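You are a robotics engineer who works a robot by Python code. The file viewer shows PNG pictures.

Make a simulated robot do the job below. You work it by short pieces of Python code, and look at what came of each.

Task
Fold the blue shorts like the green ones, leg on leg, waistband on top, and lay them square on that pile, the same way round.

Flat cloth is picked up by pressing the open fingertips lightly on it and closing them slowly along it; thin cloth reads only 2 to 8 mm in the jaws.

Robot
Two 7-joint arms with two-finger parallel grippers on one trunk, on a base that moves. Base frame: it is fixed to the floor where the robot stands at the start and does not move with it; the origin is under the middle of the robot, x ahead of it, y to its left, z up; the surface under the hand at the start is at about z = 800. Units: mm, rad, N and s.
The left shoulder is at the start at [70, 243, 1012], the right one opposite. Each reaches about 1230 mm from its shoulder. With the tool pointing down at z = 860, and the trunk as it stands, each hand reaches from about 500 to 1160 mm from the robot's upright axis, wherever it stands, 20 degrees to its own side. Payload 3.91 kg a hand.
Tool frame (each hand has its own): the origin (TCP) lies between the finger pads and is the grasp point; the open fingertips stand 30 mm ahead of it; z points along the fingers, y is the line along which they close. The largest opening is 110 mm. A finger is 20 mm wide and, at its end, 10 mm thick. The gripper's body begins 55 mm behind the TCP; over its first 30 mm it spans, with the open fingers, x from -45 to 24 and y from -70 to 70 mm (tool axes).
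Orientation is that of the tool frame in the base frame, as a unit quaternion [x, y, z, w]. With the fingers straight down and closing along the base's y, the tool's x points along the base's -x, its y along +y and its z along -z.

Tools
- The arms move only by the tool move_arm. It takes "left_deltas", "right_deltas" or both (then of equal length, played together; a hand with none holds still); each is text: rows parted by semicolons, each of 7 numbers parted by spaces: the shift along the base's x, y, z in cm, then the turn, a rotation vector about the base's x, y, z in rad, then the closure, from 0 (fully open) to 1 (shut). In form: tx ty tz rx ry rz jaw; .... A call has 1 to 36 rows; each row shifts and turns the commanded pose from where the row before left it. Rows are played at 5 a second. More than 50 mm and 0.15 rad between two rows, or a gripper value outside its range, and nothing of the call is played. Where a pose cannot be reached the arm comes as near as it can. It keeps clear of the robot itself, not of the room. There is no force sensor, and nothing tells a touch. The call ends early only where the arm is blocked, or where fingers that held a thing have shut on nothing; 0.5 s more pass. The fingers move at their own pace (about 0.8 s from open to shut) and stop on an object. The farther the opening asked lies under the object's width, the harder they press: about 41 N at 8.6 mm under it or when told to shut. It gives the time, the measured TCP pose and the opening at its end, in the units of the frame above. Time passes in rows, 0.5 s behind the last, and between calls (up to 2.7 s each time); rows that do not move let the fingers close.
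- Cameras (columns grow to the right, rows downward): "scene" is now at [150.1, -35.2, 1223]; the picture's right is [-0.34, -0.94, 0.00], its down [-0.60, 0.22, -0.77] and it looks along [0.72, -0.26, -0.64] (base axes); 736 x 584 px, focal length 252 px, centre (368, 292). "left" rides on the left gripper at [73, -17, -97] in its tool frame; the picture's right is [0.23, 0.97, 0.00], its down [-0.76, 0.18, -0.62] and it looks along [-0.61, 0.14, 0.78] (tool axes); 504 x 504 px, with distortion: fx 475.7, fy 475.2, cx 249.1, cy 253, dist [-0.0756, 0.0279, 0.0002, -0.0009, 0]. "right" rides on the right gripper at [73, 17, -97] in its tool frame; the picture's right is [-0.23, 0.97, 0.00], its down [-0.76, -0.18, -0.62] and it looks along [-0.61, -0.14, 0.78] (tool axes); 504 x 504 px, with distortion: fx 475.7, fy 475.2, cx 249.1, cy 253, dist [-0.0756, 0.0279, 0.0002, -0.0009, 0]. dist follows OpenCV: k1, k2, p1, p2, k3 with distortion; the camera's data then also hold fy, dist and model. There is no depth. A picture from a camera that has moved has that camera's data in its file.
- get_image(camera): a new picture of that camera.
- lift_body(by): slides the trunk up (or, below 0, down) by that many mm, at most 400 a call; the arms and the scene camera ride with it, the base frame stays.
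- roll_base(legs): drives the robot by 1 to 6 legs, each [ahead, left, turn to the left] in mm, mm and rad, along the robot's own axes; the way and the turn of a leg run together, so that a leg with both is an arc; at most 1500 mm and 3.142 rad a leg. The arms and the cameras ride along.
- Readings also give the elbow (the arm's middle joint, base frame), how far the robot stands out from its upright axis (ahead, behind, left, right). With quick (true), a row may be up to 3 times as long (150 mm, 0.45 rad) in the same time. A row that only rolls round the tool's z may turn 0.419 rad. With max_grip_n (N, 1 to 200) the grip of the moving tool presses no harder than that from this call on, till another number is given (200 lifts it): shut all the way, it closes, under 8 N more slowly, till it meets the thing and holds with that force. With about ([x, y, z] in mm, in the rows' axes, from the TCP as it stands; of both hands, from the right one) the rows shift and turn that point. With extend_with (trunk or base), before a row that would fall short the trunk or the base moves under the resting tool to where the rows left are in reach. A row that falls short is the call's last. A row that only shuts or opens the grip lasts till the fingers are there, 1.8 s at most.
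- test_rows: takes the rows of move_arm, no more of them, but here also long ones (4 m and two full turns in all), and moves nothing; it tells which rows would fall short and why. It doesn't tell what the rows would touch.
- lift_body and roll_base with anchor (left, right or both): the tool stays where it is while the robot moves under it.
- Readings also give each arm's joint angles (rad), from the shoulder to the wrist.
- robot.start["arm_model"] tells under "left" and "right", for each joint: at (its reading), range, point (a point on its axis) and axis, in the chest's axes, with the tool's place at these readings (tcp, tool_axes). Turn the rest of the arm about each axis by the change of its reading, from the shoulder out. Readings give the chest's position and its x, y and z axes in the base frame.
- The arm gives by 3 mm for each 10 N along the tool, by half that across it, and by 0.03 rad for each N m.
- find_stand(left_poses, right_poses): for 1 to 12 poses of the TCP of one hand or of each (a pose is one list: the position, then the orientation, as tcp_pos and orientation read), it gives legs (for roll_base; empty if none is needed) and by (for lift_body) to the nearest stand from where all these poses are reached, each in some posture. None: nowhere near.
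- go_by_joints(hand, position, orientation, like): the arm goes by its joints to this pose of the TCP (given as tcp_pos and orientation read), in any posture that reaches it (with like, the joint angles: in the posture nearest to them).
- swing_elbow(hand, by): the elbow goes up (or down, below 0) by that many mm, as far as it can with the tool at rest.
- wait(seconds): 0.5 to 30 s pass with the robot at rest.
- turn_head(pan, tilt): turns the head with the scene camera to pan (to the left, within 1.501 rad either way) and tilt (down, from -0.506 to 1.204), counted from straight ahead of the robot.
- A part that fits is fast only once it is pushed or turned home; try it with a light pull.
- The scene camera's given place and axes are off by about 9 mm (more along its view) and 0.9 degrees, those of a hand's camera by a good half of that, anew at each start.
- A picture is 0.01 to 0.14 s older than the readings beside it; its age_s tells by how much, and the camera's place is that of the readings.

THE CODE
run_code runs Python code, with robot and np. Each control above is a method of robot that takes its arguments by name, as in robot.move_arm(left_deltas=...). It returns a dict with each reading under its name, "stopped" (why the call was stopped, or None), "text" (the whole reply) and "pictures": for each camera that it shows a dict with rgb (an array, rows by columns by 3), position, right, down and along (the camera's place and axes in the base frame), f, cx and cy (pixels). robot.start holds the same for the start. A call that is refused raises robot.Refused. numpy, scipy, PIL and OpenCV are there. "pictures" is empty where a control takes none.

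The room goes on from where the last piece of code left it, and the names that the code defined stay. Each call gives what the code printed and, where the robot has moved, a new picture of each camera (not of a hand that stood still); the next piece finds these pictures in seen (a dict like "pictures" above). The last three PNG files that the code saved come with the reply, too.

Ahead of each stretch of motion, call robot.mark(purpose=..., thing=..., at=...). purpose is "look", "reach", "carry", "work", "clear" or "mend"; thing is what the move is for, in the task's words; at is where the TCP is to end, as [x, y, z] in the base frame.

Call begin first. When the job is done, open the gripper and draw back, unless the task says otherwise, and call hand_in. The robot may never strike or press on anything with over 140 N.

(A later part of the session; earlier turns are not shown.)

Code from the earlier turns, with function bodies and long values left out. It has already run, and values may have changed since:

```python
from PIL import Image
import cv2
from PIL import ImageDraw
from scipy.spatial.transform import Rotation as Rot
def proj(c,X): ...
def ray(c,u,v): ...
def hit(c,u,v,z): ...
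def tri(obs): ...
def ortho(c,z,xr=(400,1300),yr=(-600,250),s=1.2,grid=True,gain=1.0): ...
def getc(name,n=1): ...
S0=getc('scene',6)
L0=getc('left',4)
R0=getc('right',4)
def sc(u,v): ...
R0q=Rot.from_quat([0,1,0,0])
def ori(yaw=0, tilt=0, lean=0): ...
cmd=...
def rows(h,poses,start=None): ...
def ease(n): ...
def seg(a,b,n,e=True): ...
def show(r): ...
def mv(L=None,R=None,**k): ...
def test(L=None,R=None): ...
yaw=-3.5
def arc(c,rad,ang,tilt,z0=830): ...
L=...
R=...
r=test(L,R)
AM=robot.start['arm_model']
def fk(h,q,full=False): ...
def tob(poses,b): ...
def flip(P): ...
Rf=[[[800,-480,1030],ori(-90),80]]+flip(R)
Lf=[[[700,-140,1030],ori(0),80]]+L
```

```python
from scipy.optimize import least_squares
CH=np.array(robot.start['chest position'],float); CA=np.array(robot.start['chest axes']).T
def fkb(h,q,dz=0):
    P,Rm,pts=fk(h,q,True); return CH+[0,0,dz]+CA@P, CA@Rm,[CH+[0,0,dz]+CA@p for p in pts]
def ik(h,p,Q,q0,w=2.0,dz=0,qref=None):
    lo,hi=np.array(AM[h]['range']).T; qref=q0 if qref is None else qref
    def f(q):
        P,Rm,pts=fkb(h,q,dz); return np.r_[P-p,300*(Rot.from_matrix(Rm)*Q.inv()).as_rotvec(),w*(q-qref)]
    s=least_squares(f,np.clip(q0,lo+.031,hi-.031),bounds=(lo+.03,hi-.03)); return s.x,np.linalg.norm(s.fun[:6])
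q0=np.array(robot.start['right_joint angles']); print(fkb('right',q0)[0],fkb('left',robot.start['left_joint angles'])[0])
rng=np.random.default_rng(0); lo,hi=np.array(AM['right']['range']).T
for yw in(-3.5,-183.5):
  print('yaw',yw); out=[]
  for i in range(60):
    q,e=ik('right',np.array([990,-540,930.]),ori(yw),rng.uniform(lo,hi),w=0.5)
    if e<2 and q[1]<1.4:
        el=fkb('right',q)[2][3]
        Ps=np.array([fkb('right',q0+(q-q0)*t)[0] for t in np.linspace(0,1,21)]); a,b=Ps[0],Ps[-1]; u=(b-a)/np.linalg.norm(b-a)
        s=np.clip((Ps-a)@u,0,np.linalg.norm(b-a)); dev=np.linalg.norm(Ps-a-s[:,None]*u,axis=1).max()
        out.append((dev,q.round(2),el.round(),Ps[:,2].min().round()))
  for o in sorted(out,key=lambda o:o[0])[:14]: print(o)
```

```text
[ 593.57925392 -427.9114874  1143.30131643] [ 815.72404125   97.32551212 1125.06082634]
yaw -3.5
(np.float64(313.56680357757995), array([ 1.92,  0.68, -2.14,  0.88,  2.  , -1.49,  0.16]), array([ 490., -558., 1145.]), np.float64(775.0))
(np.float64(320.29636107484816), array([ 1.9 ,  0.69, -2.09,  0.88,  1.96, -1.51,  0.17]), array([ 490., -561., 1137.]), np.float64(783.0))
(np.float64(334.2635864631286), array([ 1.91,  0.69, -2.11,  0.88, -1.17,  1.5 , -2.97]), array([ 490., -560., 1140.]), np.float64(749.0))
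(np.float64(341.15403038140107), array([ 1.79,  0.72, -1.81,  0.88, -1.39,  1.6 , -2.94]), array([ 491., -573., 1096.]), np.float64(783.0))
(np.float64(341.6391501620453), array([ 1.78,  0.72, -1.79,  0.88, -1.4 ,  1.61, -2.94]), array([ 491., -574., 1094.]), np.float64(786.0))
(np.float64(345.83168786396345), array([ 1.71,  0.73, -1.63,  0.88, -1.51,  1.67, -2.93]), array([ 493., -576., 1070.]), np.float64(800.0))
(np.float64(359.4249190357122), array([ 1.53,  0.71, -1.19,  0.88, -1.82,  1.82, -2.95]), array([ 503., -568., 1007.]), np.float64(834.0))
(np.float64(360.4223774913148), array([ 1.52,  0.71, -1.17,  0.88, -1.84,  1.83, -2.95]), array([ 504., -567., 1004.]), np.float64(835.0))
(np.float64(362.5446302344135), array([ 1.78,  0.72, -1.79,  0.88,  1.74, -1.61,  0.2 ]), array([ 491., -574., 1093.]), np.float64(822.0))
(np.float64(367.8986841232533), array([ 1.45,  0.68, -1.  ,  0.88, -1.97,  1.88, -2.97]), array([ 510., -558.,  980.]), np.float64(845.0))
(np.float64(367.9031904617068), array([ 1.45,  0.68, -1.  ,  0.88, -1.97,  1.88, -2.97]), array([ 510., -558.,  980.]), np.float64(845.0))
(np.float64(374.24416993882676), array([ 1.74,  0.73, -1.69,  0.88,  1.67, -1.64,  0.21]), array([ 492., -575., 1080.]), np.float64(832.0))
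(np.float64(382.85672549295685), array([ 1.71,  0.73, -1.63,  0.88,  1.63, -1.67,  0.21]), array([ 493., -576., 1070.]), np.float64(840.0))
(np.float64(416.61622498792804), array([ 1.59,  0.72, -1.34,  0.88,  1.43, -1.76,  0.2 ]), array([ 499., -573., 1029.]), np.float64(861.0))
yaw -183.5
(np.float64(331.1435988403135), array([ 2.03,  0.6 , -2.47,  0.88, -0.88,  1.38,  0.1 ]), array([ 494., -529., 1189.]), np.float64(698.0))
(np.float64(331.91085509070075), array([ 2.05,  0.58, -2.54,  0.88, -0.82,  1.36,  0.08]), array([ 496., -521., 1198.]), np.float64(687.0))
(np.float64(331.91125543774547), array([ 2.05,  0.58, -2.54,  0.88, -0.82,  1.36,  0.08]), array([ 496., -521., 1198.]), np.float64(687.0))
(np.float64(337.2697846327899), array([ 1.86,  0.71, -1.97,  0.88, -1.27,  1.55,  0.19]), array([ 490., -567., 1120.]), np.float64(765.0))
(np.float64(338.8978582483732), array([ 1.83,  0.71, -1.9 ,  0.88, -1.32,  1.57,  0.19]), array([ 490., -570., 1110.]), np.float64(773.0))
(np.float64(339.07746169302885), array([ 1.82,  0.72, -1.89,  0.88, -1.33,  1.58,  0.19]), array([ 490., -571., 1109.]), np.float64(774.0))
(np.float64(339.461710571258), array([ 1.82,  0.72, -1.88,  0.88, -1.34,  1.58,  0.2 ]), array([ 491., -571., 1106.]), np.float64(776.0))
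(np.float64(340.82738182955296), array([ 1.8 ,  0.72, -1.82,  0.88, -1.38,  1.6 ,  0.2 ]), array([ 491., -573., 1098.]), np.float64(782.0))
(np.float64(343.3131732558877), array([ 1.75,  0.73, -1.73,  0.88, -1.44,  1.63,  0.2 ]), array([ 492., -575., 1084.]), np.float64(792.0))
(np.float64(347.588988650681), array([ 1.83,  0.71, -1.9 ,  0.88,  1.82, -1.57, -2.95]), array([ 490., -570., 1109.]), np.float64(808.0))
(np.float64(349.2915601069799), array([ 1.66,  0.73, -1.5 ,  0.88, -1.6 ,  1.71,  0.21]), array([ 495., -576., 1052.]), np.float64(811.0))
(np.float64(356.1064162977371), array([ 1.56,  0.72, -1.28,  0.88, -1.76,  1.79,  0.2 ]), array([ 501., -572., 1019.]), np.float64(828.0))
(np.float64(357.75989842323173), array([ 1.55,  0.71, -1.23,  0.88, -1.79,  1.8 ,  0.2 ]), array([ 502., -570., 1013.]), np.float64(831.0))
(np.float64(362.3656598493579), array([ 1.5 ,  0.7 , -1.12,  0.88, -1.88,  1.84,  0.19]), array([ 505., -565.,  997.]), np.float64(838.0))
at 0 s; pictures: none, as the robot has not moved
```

```python
def tipP(tip,Q,g=0): return [np.array(tip,float)-Q.apply([0,0,30]),Q,g]
def stage2(s):
    out=[]
    for c,yw,t in [((820,-78,900),87,0),((820,-78,800),87,0),((830,-78,1100),87,0),((1000,-30,1120),45,0),((1200,20,1120),-4.5,0),((1195,-30,1050),-4.5,10),((1187,-130,960),-4.5,30),((1178,-235,850),-4.5,50)]:
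        u=np.array([np.cos(np.radians(yw)),np.sin(np.radians(yw)),0]); out.append(tipP(np.array(c)+s*112*u,ori(yw,t)))
    return out
def track(h,poses,b,q,dz=0):
    for p,Q,g in tob(poses,b):
        q,e=ik(h,p,Q,q,w=3,dz=dz); print('  ',q.round(2),round(e,1),fkb(h,q,dz)[2][3].round())
    return q
for b in [(200,-280,-0.2),(220,-280,-0.3),(200,-330,-0.35)]:
    print(b)
    print('left cam outside'); test(tob(flip(stage2(1)),b),None)
    print('left cam inside'); test(tob(stage2(1),b),None)
b=(220,-280,-0.3)
print('L');track('left',flip(stage2(1)),b,np.array(robot.start['left_joint angles']))
print('R noflip');track('right',flip(stage2(-1)),b,np.array([1.9,.7,-2,.9,-1.27,1.55,0]))
print('R flipped');track('right',stage2(-1),b,np.array([1.9,.7,-2,.9,1.9,-1.55,0]))
print('fold1 R noflip');track('right',flip(R),(60,0,0),np.array([1.9,.7,-2,.9,-1.27,1.55,0]))
print('fold1 R flipped');track('right',R,(60,0,0),np.array([1.9,.7,-2,.9,1.9,-1.55,0]))
print('fold1 L');track('left',L,(60,0,0),np.array(robot.start['left_joint angles']))
```

```text
(200, -280, -0.2)
left cam outside
left hand would fall short: row 5, 6 (row 5: joint 7 at its end (1 is at the shoulder); short by 17.0 mm and 0.052 rad; another posture of the arm reaches the last pose; with extend_with the robot looks for a place from which the rows are in reach)
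left cam inside
left hand would fall short: row 5 (row 5: the arm is stretched; short by 7.0 mm and 0.017 rad; another posture of the arm reaches the last pose; with extend_with the robot looks for a place from which the rows are in reach)
(220, -280, -0.3)
left cam outside
every row is in reach
left cam inside
every row is in reach
(200, -330, -0.35)
left cam outside
left hand would fall short: row 5, 8 (row 5: joint 7 at its end (1 is at the shoulder); short by 14.0 mm and 0.052 rad; another posture of the arm reaches the last pose; with extend_with the robot looks for a place from which the rows are in reach)
left cam inside
left hand would fall short: row 8 (row 8: joint 1, 2 at its end (1 is at the shoulder); short by 140.0 mm and 0.297 rad; another posture of the arm reaches the last pose; with extend_with the robot looks for a place from which the rows are in reach)
L
   [ 1.99  1.58 -1.74  2.31  1.74 -1.76 -0.58] 0.1 [ 102.  784. 1019.]
   [ 1.88  1.6  -1.85  2.33  1.58 -1.6  -0.59] 0.0 [  90.  784. 1007.]
   [ 2.6   1.41 -2.01  2.11  2.02 -1.98 -0.56] 0.1 [ 146.  771. 1108.]
   [ 2.35  1.12 -2.01  1.53  1.89 -1.86 -1.67] 0.1 [ 270.  715. 1188.]
   [ 2.05  0.65 -1.96  0.64  1.86 -1.82 -2.97] 0.2 [ 478.  542. 1206.]
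   [ 2.02  0.65 -2.02  0.85  1.77 -1.75 -2.81] 0.0 [ 481.  545. 1194.]
   [ 1.96  0.5  -2.14  0.95  1.62 -1.75 -2.61] 0.0 [ 530.  476. 1178.]
   [ 1.8   0.26 -2.27  0.84  1.49 -1.83 -2.5 ] 0.0 [ 591.  352. 1112.]
R noflip
   [ 1.92  0.05 -1.68  1.82 -1.25  1.4  -0.1 ] 0.0 [ 581. -232. 1192.]
   [ 1.83  0.03 -1.78  1.84 -1.37  1.31 -0.06] 0.0 [ 596. -221. 1142.]
   [ 2.07  0.05 -1.5   1.64 -1.06  1.62 -0.2 ] 0.0 [ 544. -234. 1275.]
   [ 2.14 -0.16 -1.61  1.26 -1.    1.62  0.34] 0.0 [ 515. -117. 1295.]
   [ 2.03 -0.37 -1.57  0.85 -1.15  1.55  1.03] 99.2 [ 509.  -12. 1230.]
   [ 1.93 -0.37 -1.57  0.8  -1.15  1.51  0.98] 28.7 [ 530.  -12. 1182.]
   [ 1.73 -0.08 -1.52  1.15 -1.16  1.22  0.98] 0.0 [ 599. -161. 1098.]
   [ 1.45  0.19 -1.43  1.38 -1.14  0.97  0.8 ] 0.0 [ 605. -308.  952.]
R flipped
   [ 1.92  0.05 -1.69  1.82  1.89 -1.4  -0.1 ] 0.0 [ 580. -232. 1195.]
   [ 1.83  0.03 -1.79  1.84  1.78 -1.3  -0.06] 0.0 [ 595. -220. 1145.]
   [ 2.08  0.05 -1.5   1.64  2.08 -1.62 -0.2 ] 0.0 [ 542. -234. 1278.]
   [ 2.14 -0.16 -1.62  1.25  2.15 -1.62  0.33] 0.0 [ 514. -117. 1297.]
   [ 2.03 -0.37 -1.57  0.85  1.99 -1.55  1.03] 99.3 [ 509.  -12. 1230.]
   [ 1.93 -0.37 -1.57  0.8   1.99 -1.51  0.98] 28.8 [ 530.  -12. 1182.]
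   [ 1.73 -0.08 -1.52  1.15  1.98 -1.22  0.98] 0.0 [ 599. -161. 1098.]
   [ 1.45  0.19 -1.43  1.38  2.   -0.97  0.8 ] 0.0 [ 605. -308.  952.]
fold1 R noflip
   [ 1.93  0.84 -2.03  1.14 -1.28  1.5   0.3 ] 0.0 [ 437. -623. 1132.]
   [ 1.84  0.85 -2.05  1.16 -1.3   1.4   0.31] 0.0 [ 443. -626. 1097.]
   [ 1.98  0.8  -2.01  1.18 -1.25  1.55  0.38] 0.0 [ 445. -605. 1159.]
   [ 2.06  0.67 -1.97  1.15 -1.19  1.66  0.48] 0.0 [ 470. -550. 1211.]
   [ 2.1   0.44 -1.99  1.1  -1.21  1.74  0.62] 0.0 [ 513. -441. 1252.]
   [ 2.05  0.16 -2.06  0.99 -1.28  1.82  0.72] 0.0 [ 556. -296. 1246.]
   [ 1.92 -0.06 -2.14  0.83 -1.34  1.85  0.77] 0.0 [ 582. -176. 1178.]
   [ 1.75 -0.22 -2.25  0.67 -1.43  1.87  0.77] 0.0 [ 588.  -98. 1083.]
fold1 R flipped
   [ 1.94  0.84 -2.04  1.14  1.87 -1.5   0.3 ] 0.0 [ 437. -622. 1134.]
   [ 1.85  0.85 -2.06  1.16  1.85 -1.39  0.31] 0.0 [ 443. -626. 1099.]
   [ 1.99  0.79 -2.02  1.18  1.89 -1.55  0.38] 0.0 [ 445. -605. 1161.]
   [ 2.07  0.66 -1.98  1.15  1.96 -1.65  0.48] 0.0 [ 469. -549. 1213.]
   [ 2.1   0.44 -2.    1.1   1.94 -1.73  0.62] 0.0 [ 513. -440. 1254.]
   [ 2.06  0.16 -2.07  0.99  1.87 -1.82  0.72] 0.0 [ 555. -295. 1248.]
   [ 1.93 -0.07 -2.15  0.83  1.81 -1.85  0.77] 0.0 [ 581. -175. 1179.]
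   [ 1.75 -0.22 -2.26  0.67  1.72 -1.87  0.77] 0.0 [ 587.  -97. 1084.]
fold1 L
   [ 1.93 -0.17 -1.69  1.65  1.92 -1.38  1.7 ] 0.0 [ 564.  115. 1194.]
   [ 1.85 -0.19 -1.78  1.66  1.83 -1.29  1.73] 0.0 [ 575.  103. 1150.]
   [ 1.93 -0.11 -1.7   1.73  1.9  -1.36  1.71] 0.0 [ 572.  149. 1194.]
   [ 1.98  0.01 -1.65  1.82  1.96 -1.41  1.69] 0.0 [ 567.  213. 1226.]
   [ 1.95  0.24 -1.6   2.    1.92 -1.3   1.68] 0.0 [ 566.  335. 1210.]
   [ 1.84  0.51 -1.57  2.19  1.82 -1.11  1.62] 0.0 [ 543.  473. 1143.]
   [ 1.7   0.7  -1.6   2.29  1.71 -0.94  1.52] 0.0 [ 503.  564. 1068.]
   [ 1.55  0.81 -1.63  2.32  1.63 -0.75  1.4 ] 0.0 [ 469.  609. 1000.]
at 0 s; pictures: scene
```

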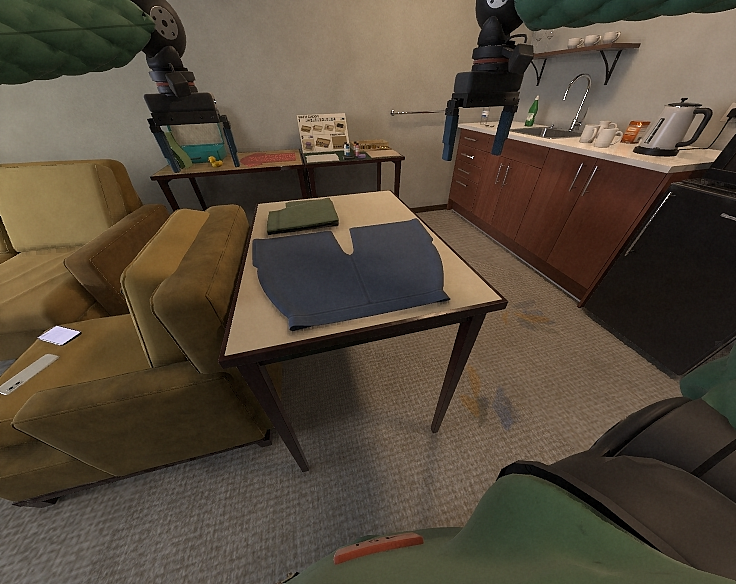

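```python
out=[]
for x in(650,750,850,990):
 for y in(-540,-640):
  for z in(950,1030,1110):
   for j3 in(-1.2,-1.6,-2.0):
    for wf in(0,1):
      qs=np.array([1.9,.8,j3,1.3,1.9,-1.5,0.3]) if wf else np.array([1.9,.8,j3,1.3,-1.25,1.5,-2.8])
      q,e=ik('right',np.array([x,y,z*1.]),ori(-3.5),qs,w=np.array([.3,.3,5,.3,.3,.3,.3]))
      if e>2: continue
      Ps=np.array([fkb('right',q0+(q-q0)*t)[0] for t in np.linspace(0,1,15)]); a,b=Ps[0],Ps[-1]; u=(b-a)/np.linalg.norm(b-a)
      s=np.clip((Ps-a)@u,0,np.linalg.norm(b-a)); dev=np.linalg.norm(Ps-a-s[:,None]*u,axis=1).max()
      out.append((round(dev),wf,(x,y,z),q.round(2).tolist(),int(Ps[:,2].min())))
for wf in(0,1):
  for o in sorted([o for o in out if o[1]==wf])[:8]: print(o)
print(robot.go_by_joints.__doc__)
```

```text
(144, 0, (650, -640, 1030), [1.6, 1.38, -1.2, 1.73, -1.5, 1.96, -2.72], 1013)
(150, 0, (650, -640, 950), [1.46, 1.42, -1.2, 1.78, -1.53, 1.83, -2.73], 949)
(153, 0, (650, -640, 1030), [1.94, 1.39, -1.6, 1.73, -1.45, 1.89, -2.73], 998)
(155, 0, (650, -640, 1110), [2.15, 1.33, -1.72, 1.65, -1.39, 1.98, -2.74], 1035)
(155, 0, (650, -640, 1110), [2.15, 1.33, -1.72, 1.65, -1.39, 1.98, -2.74], 1035)
(157, 0, (650, -640, 1030), [2.29, 1.38, -2.0, 1.73, -1.4, 1.82, -2.74], 981)
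(159, 0, (650, -640, 1110), [2.38, 1.32, -2.0, 1.65, -1.35, 1.92, -2.75], 1019)
(162, 0, (650, -640, 950), [1.81, 1.43, -1.6, 1.78, -1.49, 1.77, -2.73], 942)
(198, 1, (750, -640, 1110), [2.27, 1.14, -2.0, 1.42, 1.81, -1.83, 0.3], 1046)
(212, 1, (650, -640, 1110), [2.38, 1.32, -2.0, 1.65, 1.8, -1.92, 0.39], 1076)
(226, 1, (750, -540, 1110), [2.28, 1.09, -2.0, 1.55, 1.88, -1.79, 0.48], 1053)
(227, 1, (650, -540, 1110), [2.38, 1.25, -2.0, 1.78, 1.88, -1.86, 0.58], 1080)
(227, 1, (850, -640, 1110), [2.16, 0.95, -2.0, 1.12, 1.84, -1.77, 0.18], 990)
(231, 1, (650, -640, 1110), [2.15, 1.33, -1.72, 1.65, 1.75, -1.98, 0.41], 1085)
(231, 1, (650, -640, 1110), [2.15, 1.33, -1.72, 1.65, 1.75, -1.98, 0.41], 1085)
(232, 1, (750, -640, 1030), [2.18, 1.2, -2.0, 1.49, 1.77, -1.74, 0.33], 991)
None
at 0 s; pictures: none, as the robot has not moved
```

```python
robot.mark(purpose="reach",thing="right leg of the blue shorts, at its hem corner",at=[990,-540,830])
done=False
for p in [(900,-570,1060),(850,-600,1100),(780,-620,1110),(750,-640,1110),(740,-660,1130)]:
    q,e=ik('right',np.array(p,float),ori(yaw),np.array([1.9,.8,-2.0,1.3,1.9,-1.5,0.3]),w=np.array([.3,.3,5,.3,.3,.3,.3]))
    try:
        r=robot.go_by_joints(hand='right',position=list(p),orientation=ori(yaw).as_quat().tolist(),like=q.tolist())
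        cmd['right']=[np.array(p,float),ori(yaw),110.]; print(r['text']); done=True; break
    except robot.Refused as ex: print(p,ex)
```

```text
clock: 9.8
left_tcp_pos: [825.0, 94.7, 1117.0]
left_orientation: [0.0, 1.0, 0.002, -0.002]
left_finger_gap: 109.9
left_joint angles: [2.047, 0.527, -1.702, 1.491, 1.965, -1.71, 0.965]
left_elbow: [504.0, 483.0, 1230.0]
right_tcp_pos: [900.3, -569.9, 1060.0]
right_orientation: [0.028, 1.0, -0.001, -0.001]
right_finger_gap: 109.9
right_joint angles: [2.047, 0.894, -1.897, 1.147, 1.812, -1.731, 0.283]
right_elbow: [401.0, -642.0, 1169.0]
trunk travel left (down, up): [-457.0, 483.0]
robot x, y, heading: [0.5, 0.3, 0.001]
stands out: [950.0, 270.0, 570.0, 730.0]
chest position: [10.7, -2.4, 1010.9]
chest axes: [[0.9999, 0.0003, -0.0105], [-0.0002, 1.0, 0.0024], [0.0105, -0.0024, 0.9999]]
head pan, tilt: [-0.347, 0.684]
at 10 s; pictures: scene, right
```

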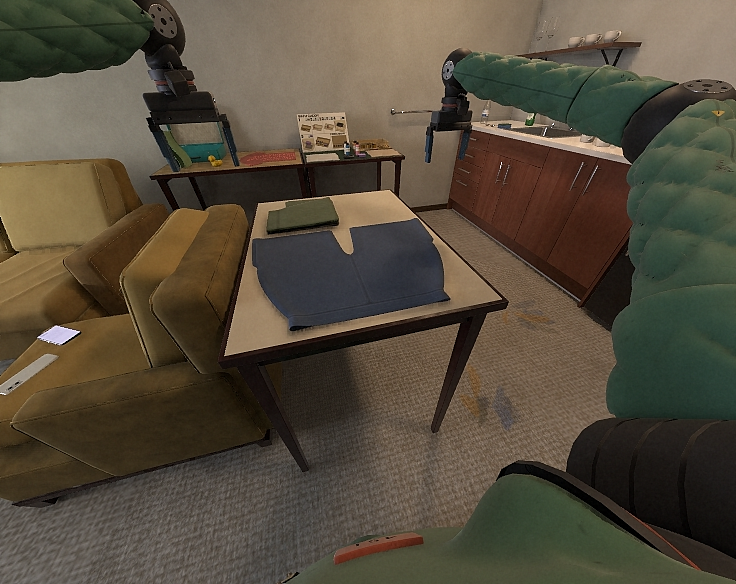

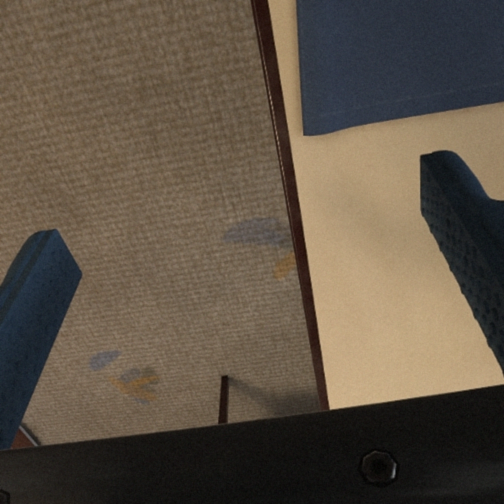

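```python
R1=getc('right',4); S1=getc('scene',4)
print(tri([(R0,225,343),(R1,304,135)]))
for z in(795,800,805): print(z,hit(R1,304,135,z),hit(R0,225,343,z))
ortho(R1,800,xr=(850,1150),yr=(-650,-350),s=3,gain=1.4).save('a.png')
ortho(R0,800,xr=(850,1150),yr=(-650,-350),s=3,gain=1.4).save('b.png')
def arc(c,rad,ang,tilt,lean=0):
    u=np.array([-np.sin(np.radians(yaw)),np.cos(np.radians(yaw)),0])
    return tipP(np.array([c[0],c[1],800.])-u*rad*np.cos(np.radians(ang))+np.array([0,0,rad*np.sin(np.radians(ang))]),ori(yaw,tilt,lean))
for ln in(0,10):
  L=[[[565,-375,920],ori(yaw),50],[[565,-375,830],ori(yaw),50]]+[arc((575,-200),160,a,t) for a,t in[(30,0),(60,0),(90,-10),(120,-25),(150,-35),(173,-45)]]
  R=[[[990,-540,920],ori(yaw),50],[[990,-540,830],ori(yaw),50]]+[arc((1005,-235),285,a,t,ln*a/180) for a,t in[(30,0),(60,0),(90,-10),(120,-25),(150,-35),(176,-45)]]
  L.append([L[-1][0]+[3,60,50],L[-1][1],30]);R.append([R[-1][0]+[3,60,50],R[-1][1],30])
  r=test(L,R)
```

```text
(array([ 986.82723429, -553.44239301,  820.85258463]), [array([0.5, 0.2]), array([-0.9, -0.3])])
795 [ 999.35399516 -553.13686046  795.        ] [1014.93546912 -562.80780874  795.        ]
800 [ 997.00436785 -553.07976881  800.        ] [1009.40892873 -561.10377075  800.        ]
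805 [ 994.65474054 -553.02267717  805.        ] [1003.88238833 -559.39973276  805.        ]
right hand would fall short: row 8, 9 (row 8: the arm is stretched; short by 76.0 mm and 0.087 rad; no clear posture reaches the last pose from here; it does with the base 200.0 mm ahead and 0.0 to the left and the trunk moved by 150.0; with extend_with the robot looks for a place from which the rows are in reach)
right hand would fall short: row 9 (row 9: joint 2 at its end (1 is at the shoulder); short by 33.0 mm and 0.0 rad; no clear posture reaches the last pose from here; it does with the base 200.0 mm ahead and 0.0 to the left; it does with the tool turned by [0.349, -0.244, 0.314] rad about the base axes; with extend_with the robot looks for a place from which the rows are in reach)
at 10 s; pictures: scene, a.png, b.png
```

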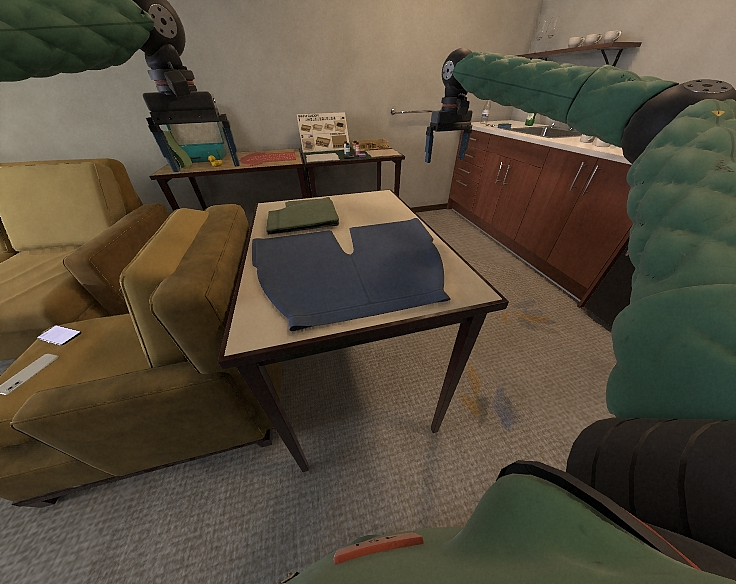

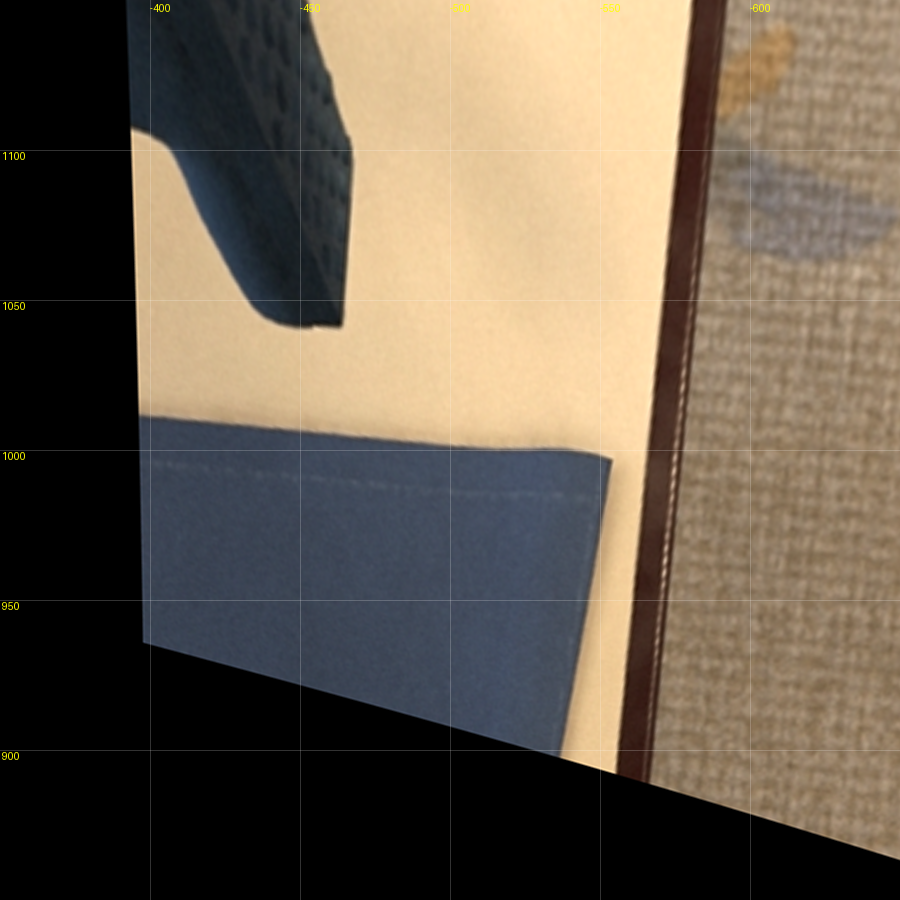

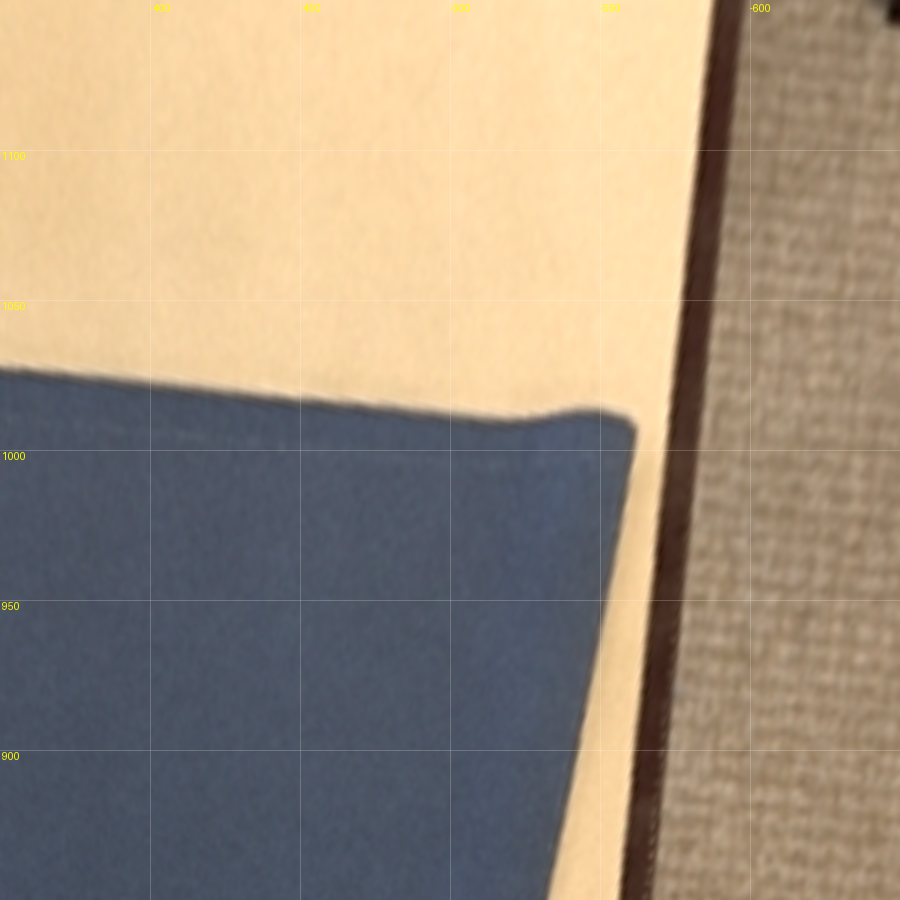

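```python
L=[[[555,-365,930],ori(yaw),50],[[555,-365,842],ori(yaw),50]]+[arc((570,-195),160,a,t) for a,t in[(30,0),(60,0),(90,-10),(120,-25),(150,-35),(170,-45)]]
R=[[[970,-535,930],ori(yaw),50],[[970,-535,842],ori(yaw),50]]+[arc((990,-230),285,a,t) for a,t in[(30,0),(60,0),(90,-10),(120,-25),(150,-35),(174,-45)]]
L.append([L[-1][0]+[3,60,50],L[-1][1],30]);R.append([R[-1][0]+[3,60,50],R[-1][1],30])
for b in[(60,0,0),(80,0,0),(100,0,0),(80,40,0),(80,0,0.1),(120,0,0)]:
    print(b,end=' ');test(tob(L,b),tob(R,b))
```

```text
(60, 0, 0) every row is in reach
(80, 0, 0) every row is in reach
(100, 0, 0) every row is in reach
(80, 40, 0) every row is in reach
(80, 0, 0.1) every row is in reach
(120, 0, 0) every row is in reach
at 10 s; pictures: scene
```

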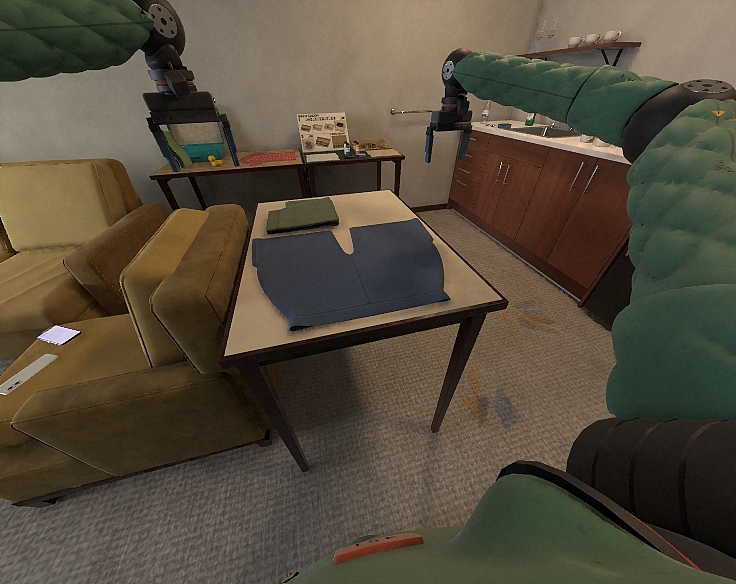

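```python
robot.mark(purpose="reach",thing="right leg of the blue shorts, at its hem corner",at=[970,-535,842])
r=robot.roll_base(legs=[[70,0,0]]); print(r['text'])
def sync(r):
    for h in('left','right'):
        cmd[h][0]=np.array(r[h+'_tcp_pos'],float);cmd[h][1]=Rot.from_quat(r[h+'_orientation'])
sync(r)
S2=getc('scene',4);L2=getc('left',4);R2=getc('right',4)
```

```text
clock: 11.7
left_tcp_pos: [897.3, 93.1, 1115.9]
left_orientation: [0.001, 1.0, 0.002, -0.002]
left_finger_gap: 109.9
left_joint angles: [2.046, 0.525, -1.702, 1.491, 1.965, -1.712, 0.965]
left_elbow: [576.0, 482.0, 1230.0]
right_tcp_pos: [971.4, -571.5, 1058.9]
right_orientation: [0.029, 1.0, -0.001, -0.002]
right_finger_gap: 109.9
right_joint angles: [2.046, 0.892, -1.897, 1.145, 1.812, -1.731, 0.281]
right_elbow: [472.0, -642.0, 1169.0]
trunk travel left (down, up): [-457.0, 483.0]
robot x, y, heading: [73.3, 2.7, 0.002]
stands out: [950.0, 270.0, 570.0, 730.0]
chest position: [82.4, -2.4, 1010.8]
chest axes: [[0.9999, -0.0015, -0.0112], [0.0016, 1.0, 0.0024], [0.0112, -0.0024, 0.9999]]
head pan, tilt: [-0.347, 0.684]
at 12 s; pictures: scene, right, left
```

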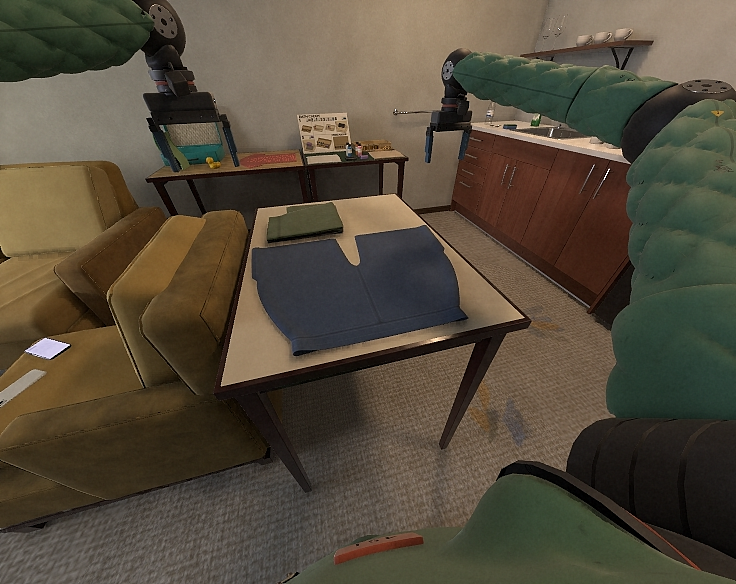

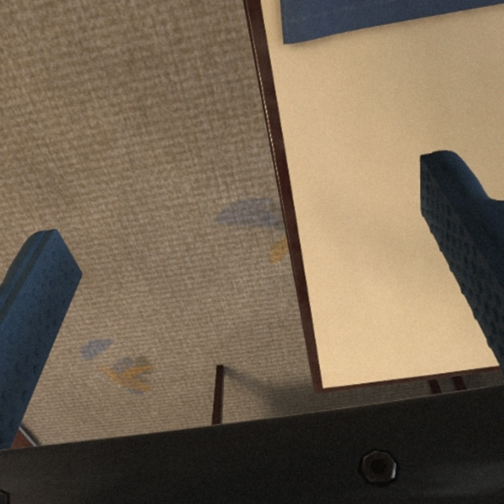

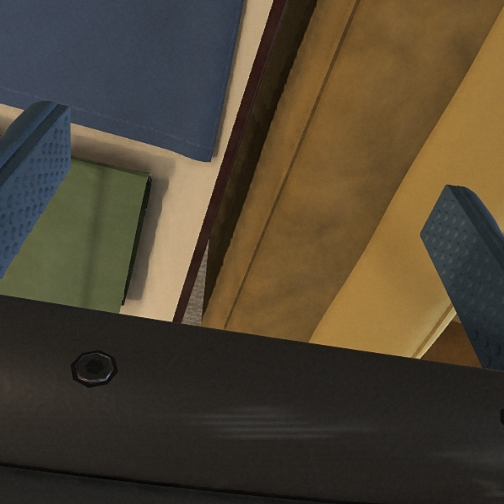

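```python
print(tri([(R0,225,343),(R1,304,135),(R2,284,43.5)]))
print(tri([(L0,198,221),(L2,211,160.5)]))
robot.mark(purpose="reach",thing="right side seam of the blue shorts, at waistband and hem",at=[545,-372,842])
n=17
L=seg(cmd['left'],[np.array([535,-368,945.]),ori(yaw),48],n)
R=seg(cmd['right'],[np.array([960,-533,935.]),ori(yaw),48],n)
print(max(np.linalg.norm(L[i+1][0]-L[i][0]) for i in range(n-1)))
t=test(L,R)
if 'every row' in t['text']:
    r=mv(L,R); S3=getc('scene',4);L3=getc('left',4);R3=getc('right',4)
```

```text
(array([ 988.1228167 , -553.28569329,  819.63423309]), [array([0.9, 0.1]), array([-0.5,  0.5]), array([-1.3, -0.7])])
(array([1033.54123297,   89.20065083,  813.42561777]), [array([-0.4, -0.1]), array([0.4, 0.1])])
44.880964796750256
every row is in reach
stopped None
left [532.7, -367.0, 947.3] cmd [ 535. -368.  945.] gap 46.9 rot err [0.002 0.002 0.001] elbow [619.0, 121.0, 1236.0] [2.016, -0.155, -1.653, 1.745, 1.977, -1.354, 1.78]
right [959.0, -532.9, 935.3] cmd [ 960. -533.  935.] gap 46.9 rot err [-0.002 -0.006  0.001] elbow [466.0, -662.0, 1122.0] [1.932, 0.948, -1.904, 1.33, 1.77, -1.576, 0.407]
at 17 s; pictures: scene, right, left
```

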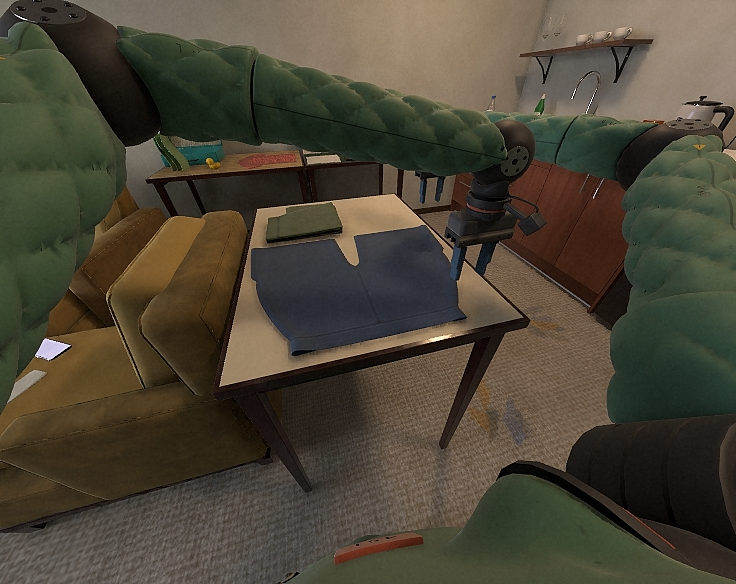

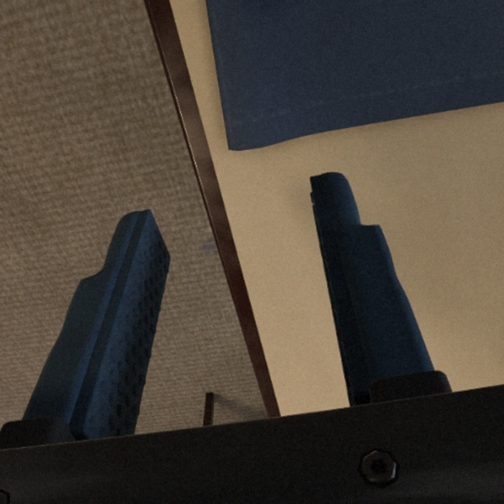

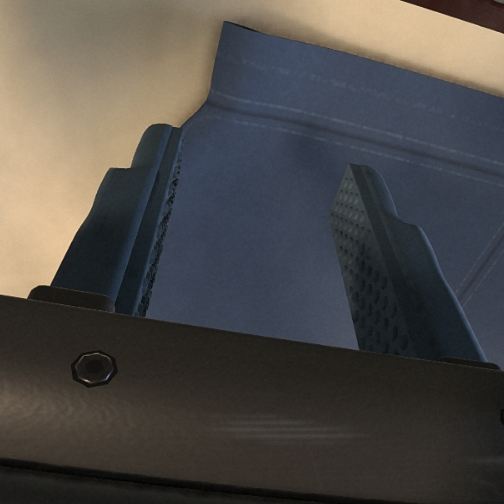

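```python
def tiles(items,fn,half=20,z=7,gain=3.6,cols=5):
    W=2*half*z; rowsn=(len(items)+cols-1)//cols
    out=Image.new('RGB',(W*cols,W*rowsn))
    for i,(c,u,v) in enumerate(items):
        a=np.clip(np.asarray(c['rgb'],float)**0.8*gain,0,255).astype(np.uint8)
        M=np.array([[1/z,0,u-half+0.5/z],[0,1/z,v-half+0.5/z]])
        t=Image.fromarray(cv2.warpAffine(a,M,(W,W),flags=cv2.INTER_CUBIC|cv2.WARP_INVERSE_MAP))
        d=ImageDraw.Draw(t); m=W/2
        for s in(-1,1): d.line([(m+s*4,m),(m+s*14,m)],fill='red'); d.line([(m,m+s*4),(m,m+s*14)],fill='red')
        d.text((3,3),'%d: %.1f %.1f'%(i,u,v),fill='yellow'); d.rectangle([0,0,W-1,W-1],outline='white')
        out.paste(t,((i%cols)*W,(i//cols)*W))
    out.save(fn)
def fingerpx(c,r,h,g):
    Q=Rot.from_quat(r[h+'_orientation']);return [proj(c,np.array(r[h+'_tcp_pos'])+Q.apply([x,y*g/2,30])) for y in(-1,1) for x in(10,-10)]
it=[(R0,*p) for p in fingerpx(R0,robot.start,'right',109.9)]+[(R3,*p) for p in fingerpx(R3,r,'right',46.9)]+[(L0,*p) for p in fingerpx(L0,robot.start,'left',109.9)]+[(L3,*p) for p in fingerpx(L3,r,'left',46.9)]
r3=r
tiles(it,'a.png',half=30,z=5,gain=5,cols=4)
tiles([(R0,225,343),(R1,304,135),(R2,284,43.5),(R3,229,149),(R0,441,320),(R0,213,236),(R2,323,388),(L0,198,221),(L2,211,160.5),(L0,143,234),(L2,151,174),(L3,224,21),(L3,207,98),(R0,193,407),(R1,224,376),(R2,220,366),(R3,210,393)],'b.png')
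tiles([(S0,*p) for p in [(258.2,204),(390.5,190.3),(501.5,298.7),(224.5,355.1),(252.5,239.1),(415.5,218),(349.5,228),(332,231),(449.5,298.5),(290,329),(349,254.5),(267,229.5)]]+[(S3,*p) for p in[(257,208.5),(395,194.5),(524,318),(221,385),(251,249),(426,225.5),(355,236),(337,238.5),(467,318),(294,354),(355,265),(267,237)]],'c.png',half=10,z=12,cols=6)
```

```text
at 17 s; pictures: a.png, b.png, c.png
```

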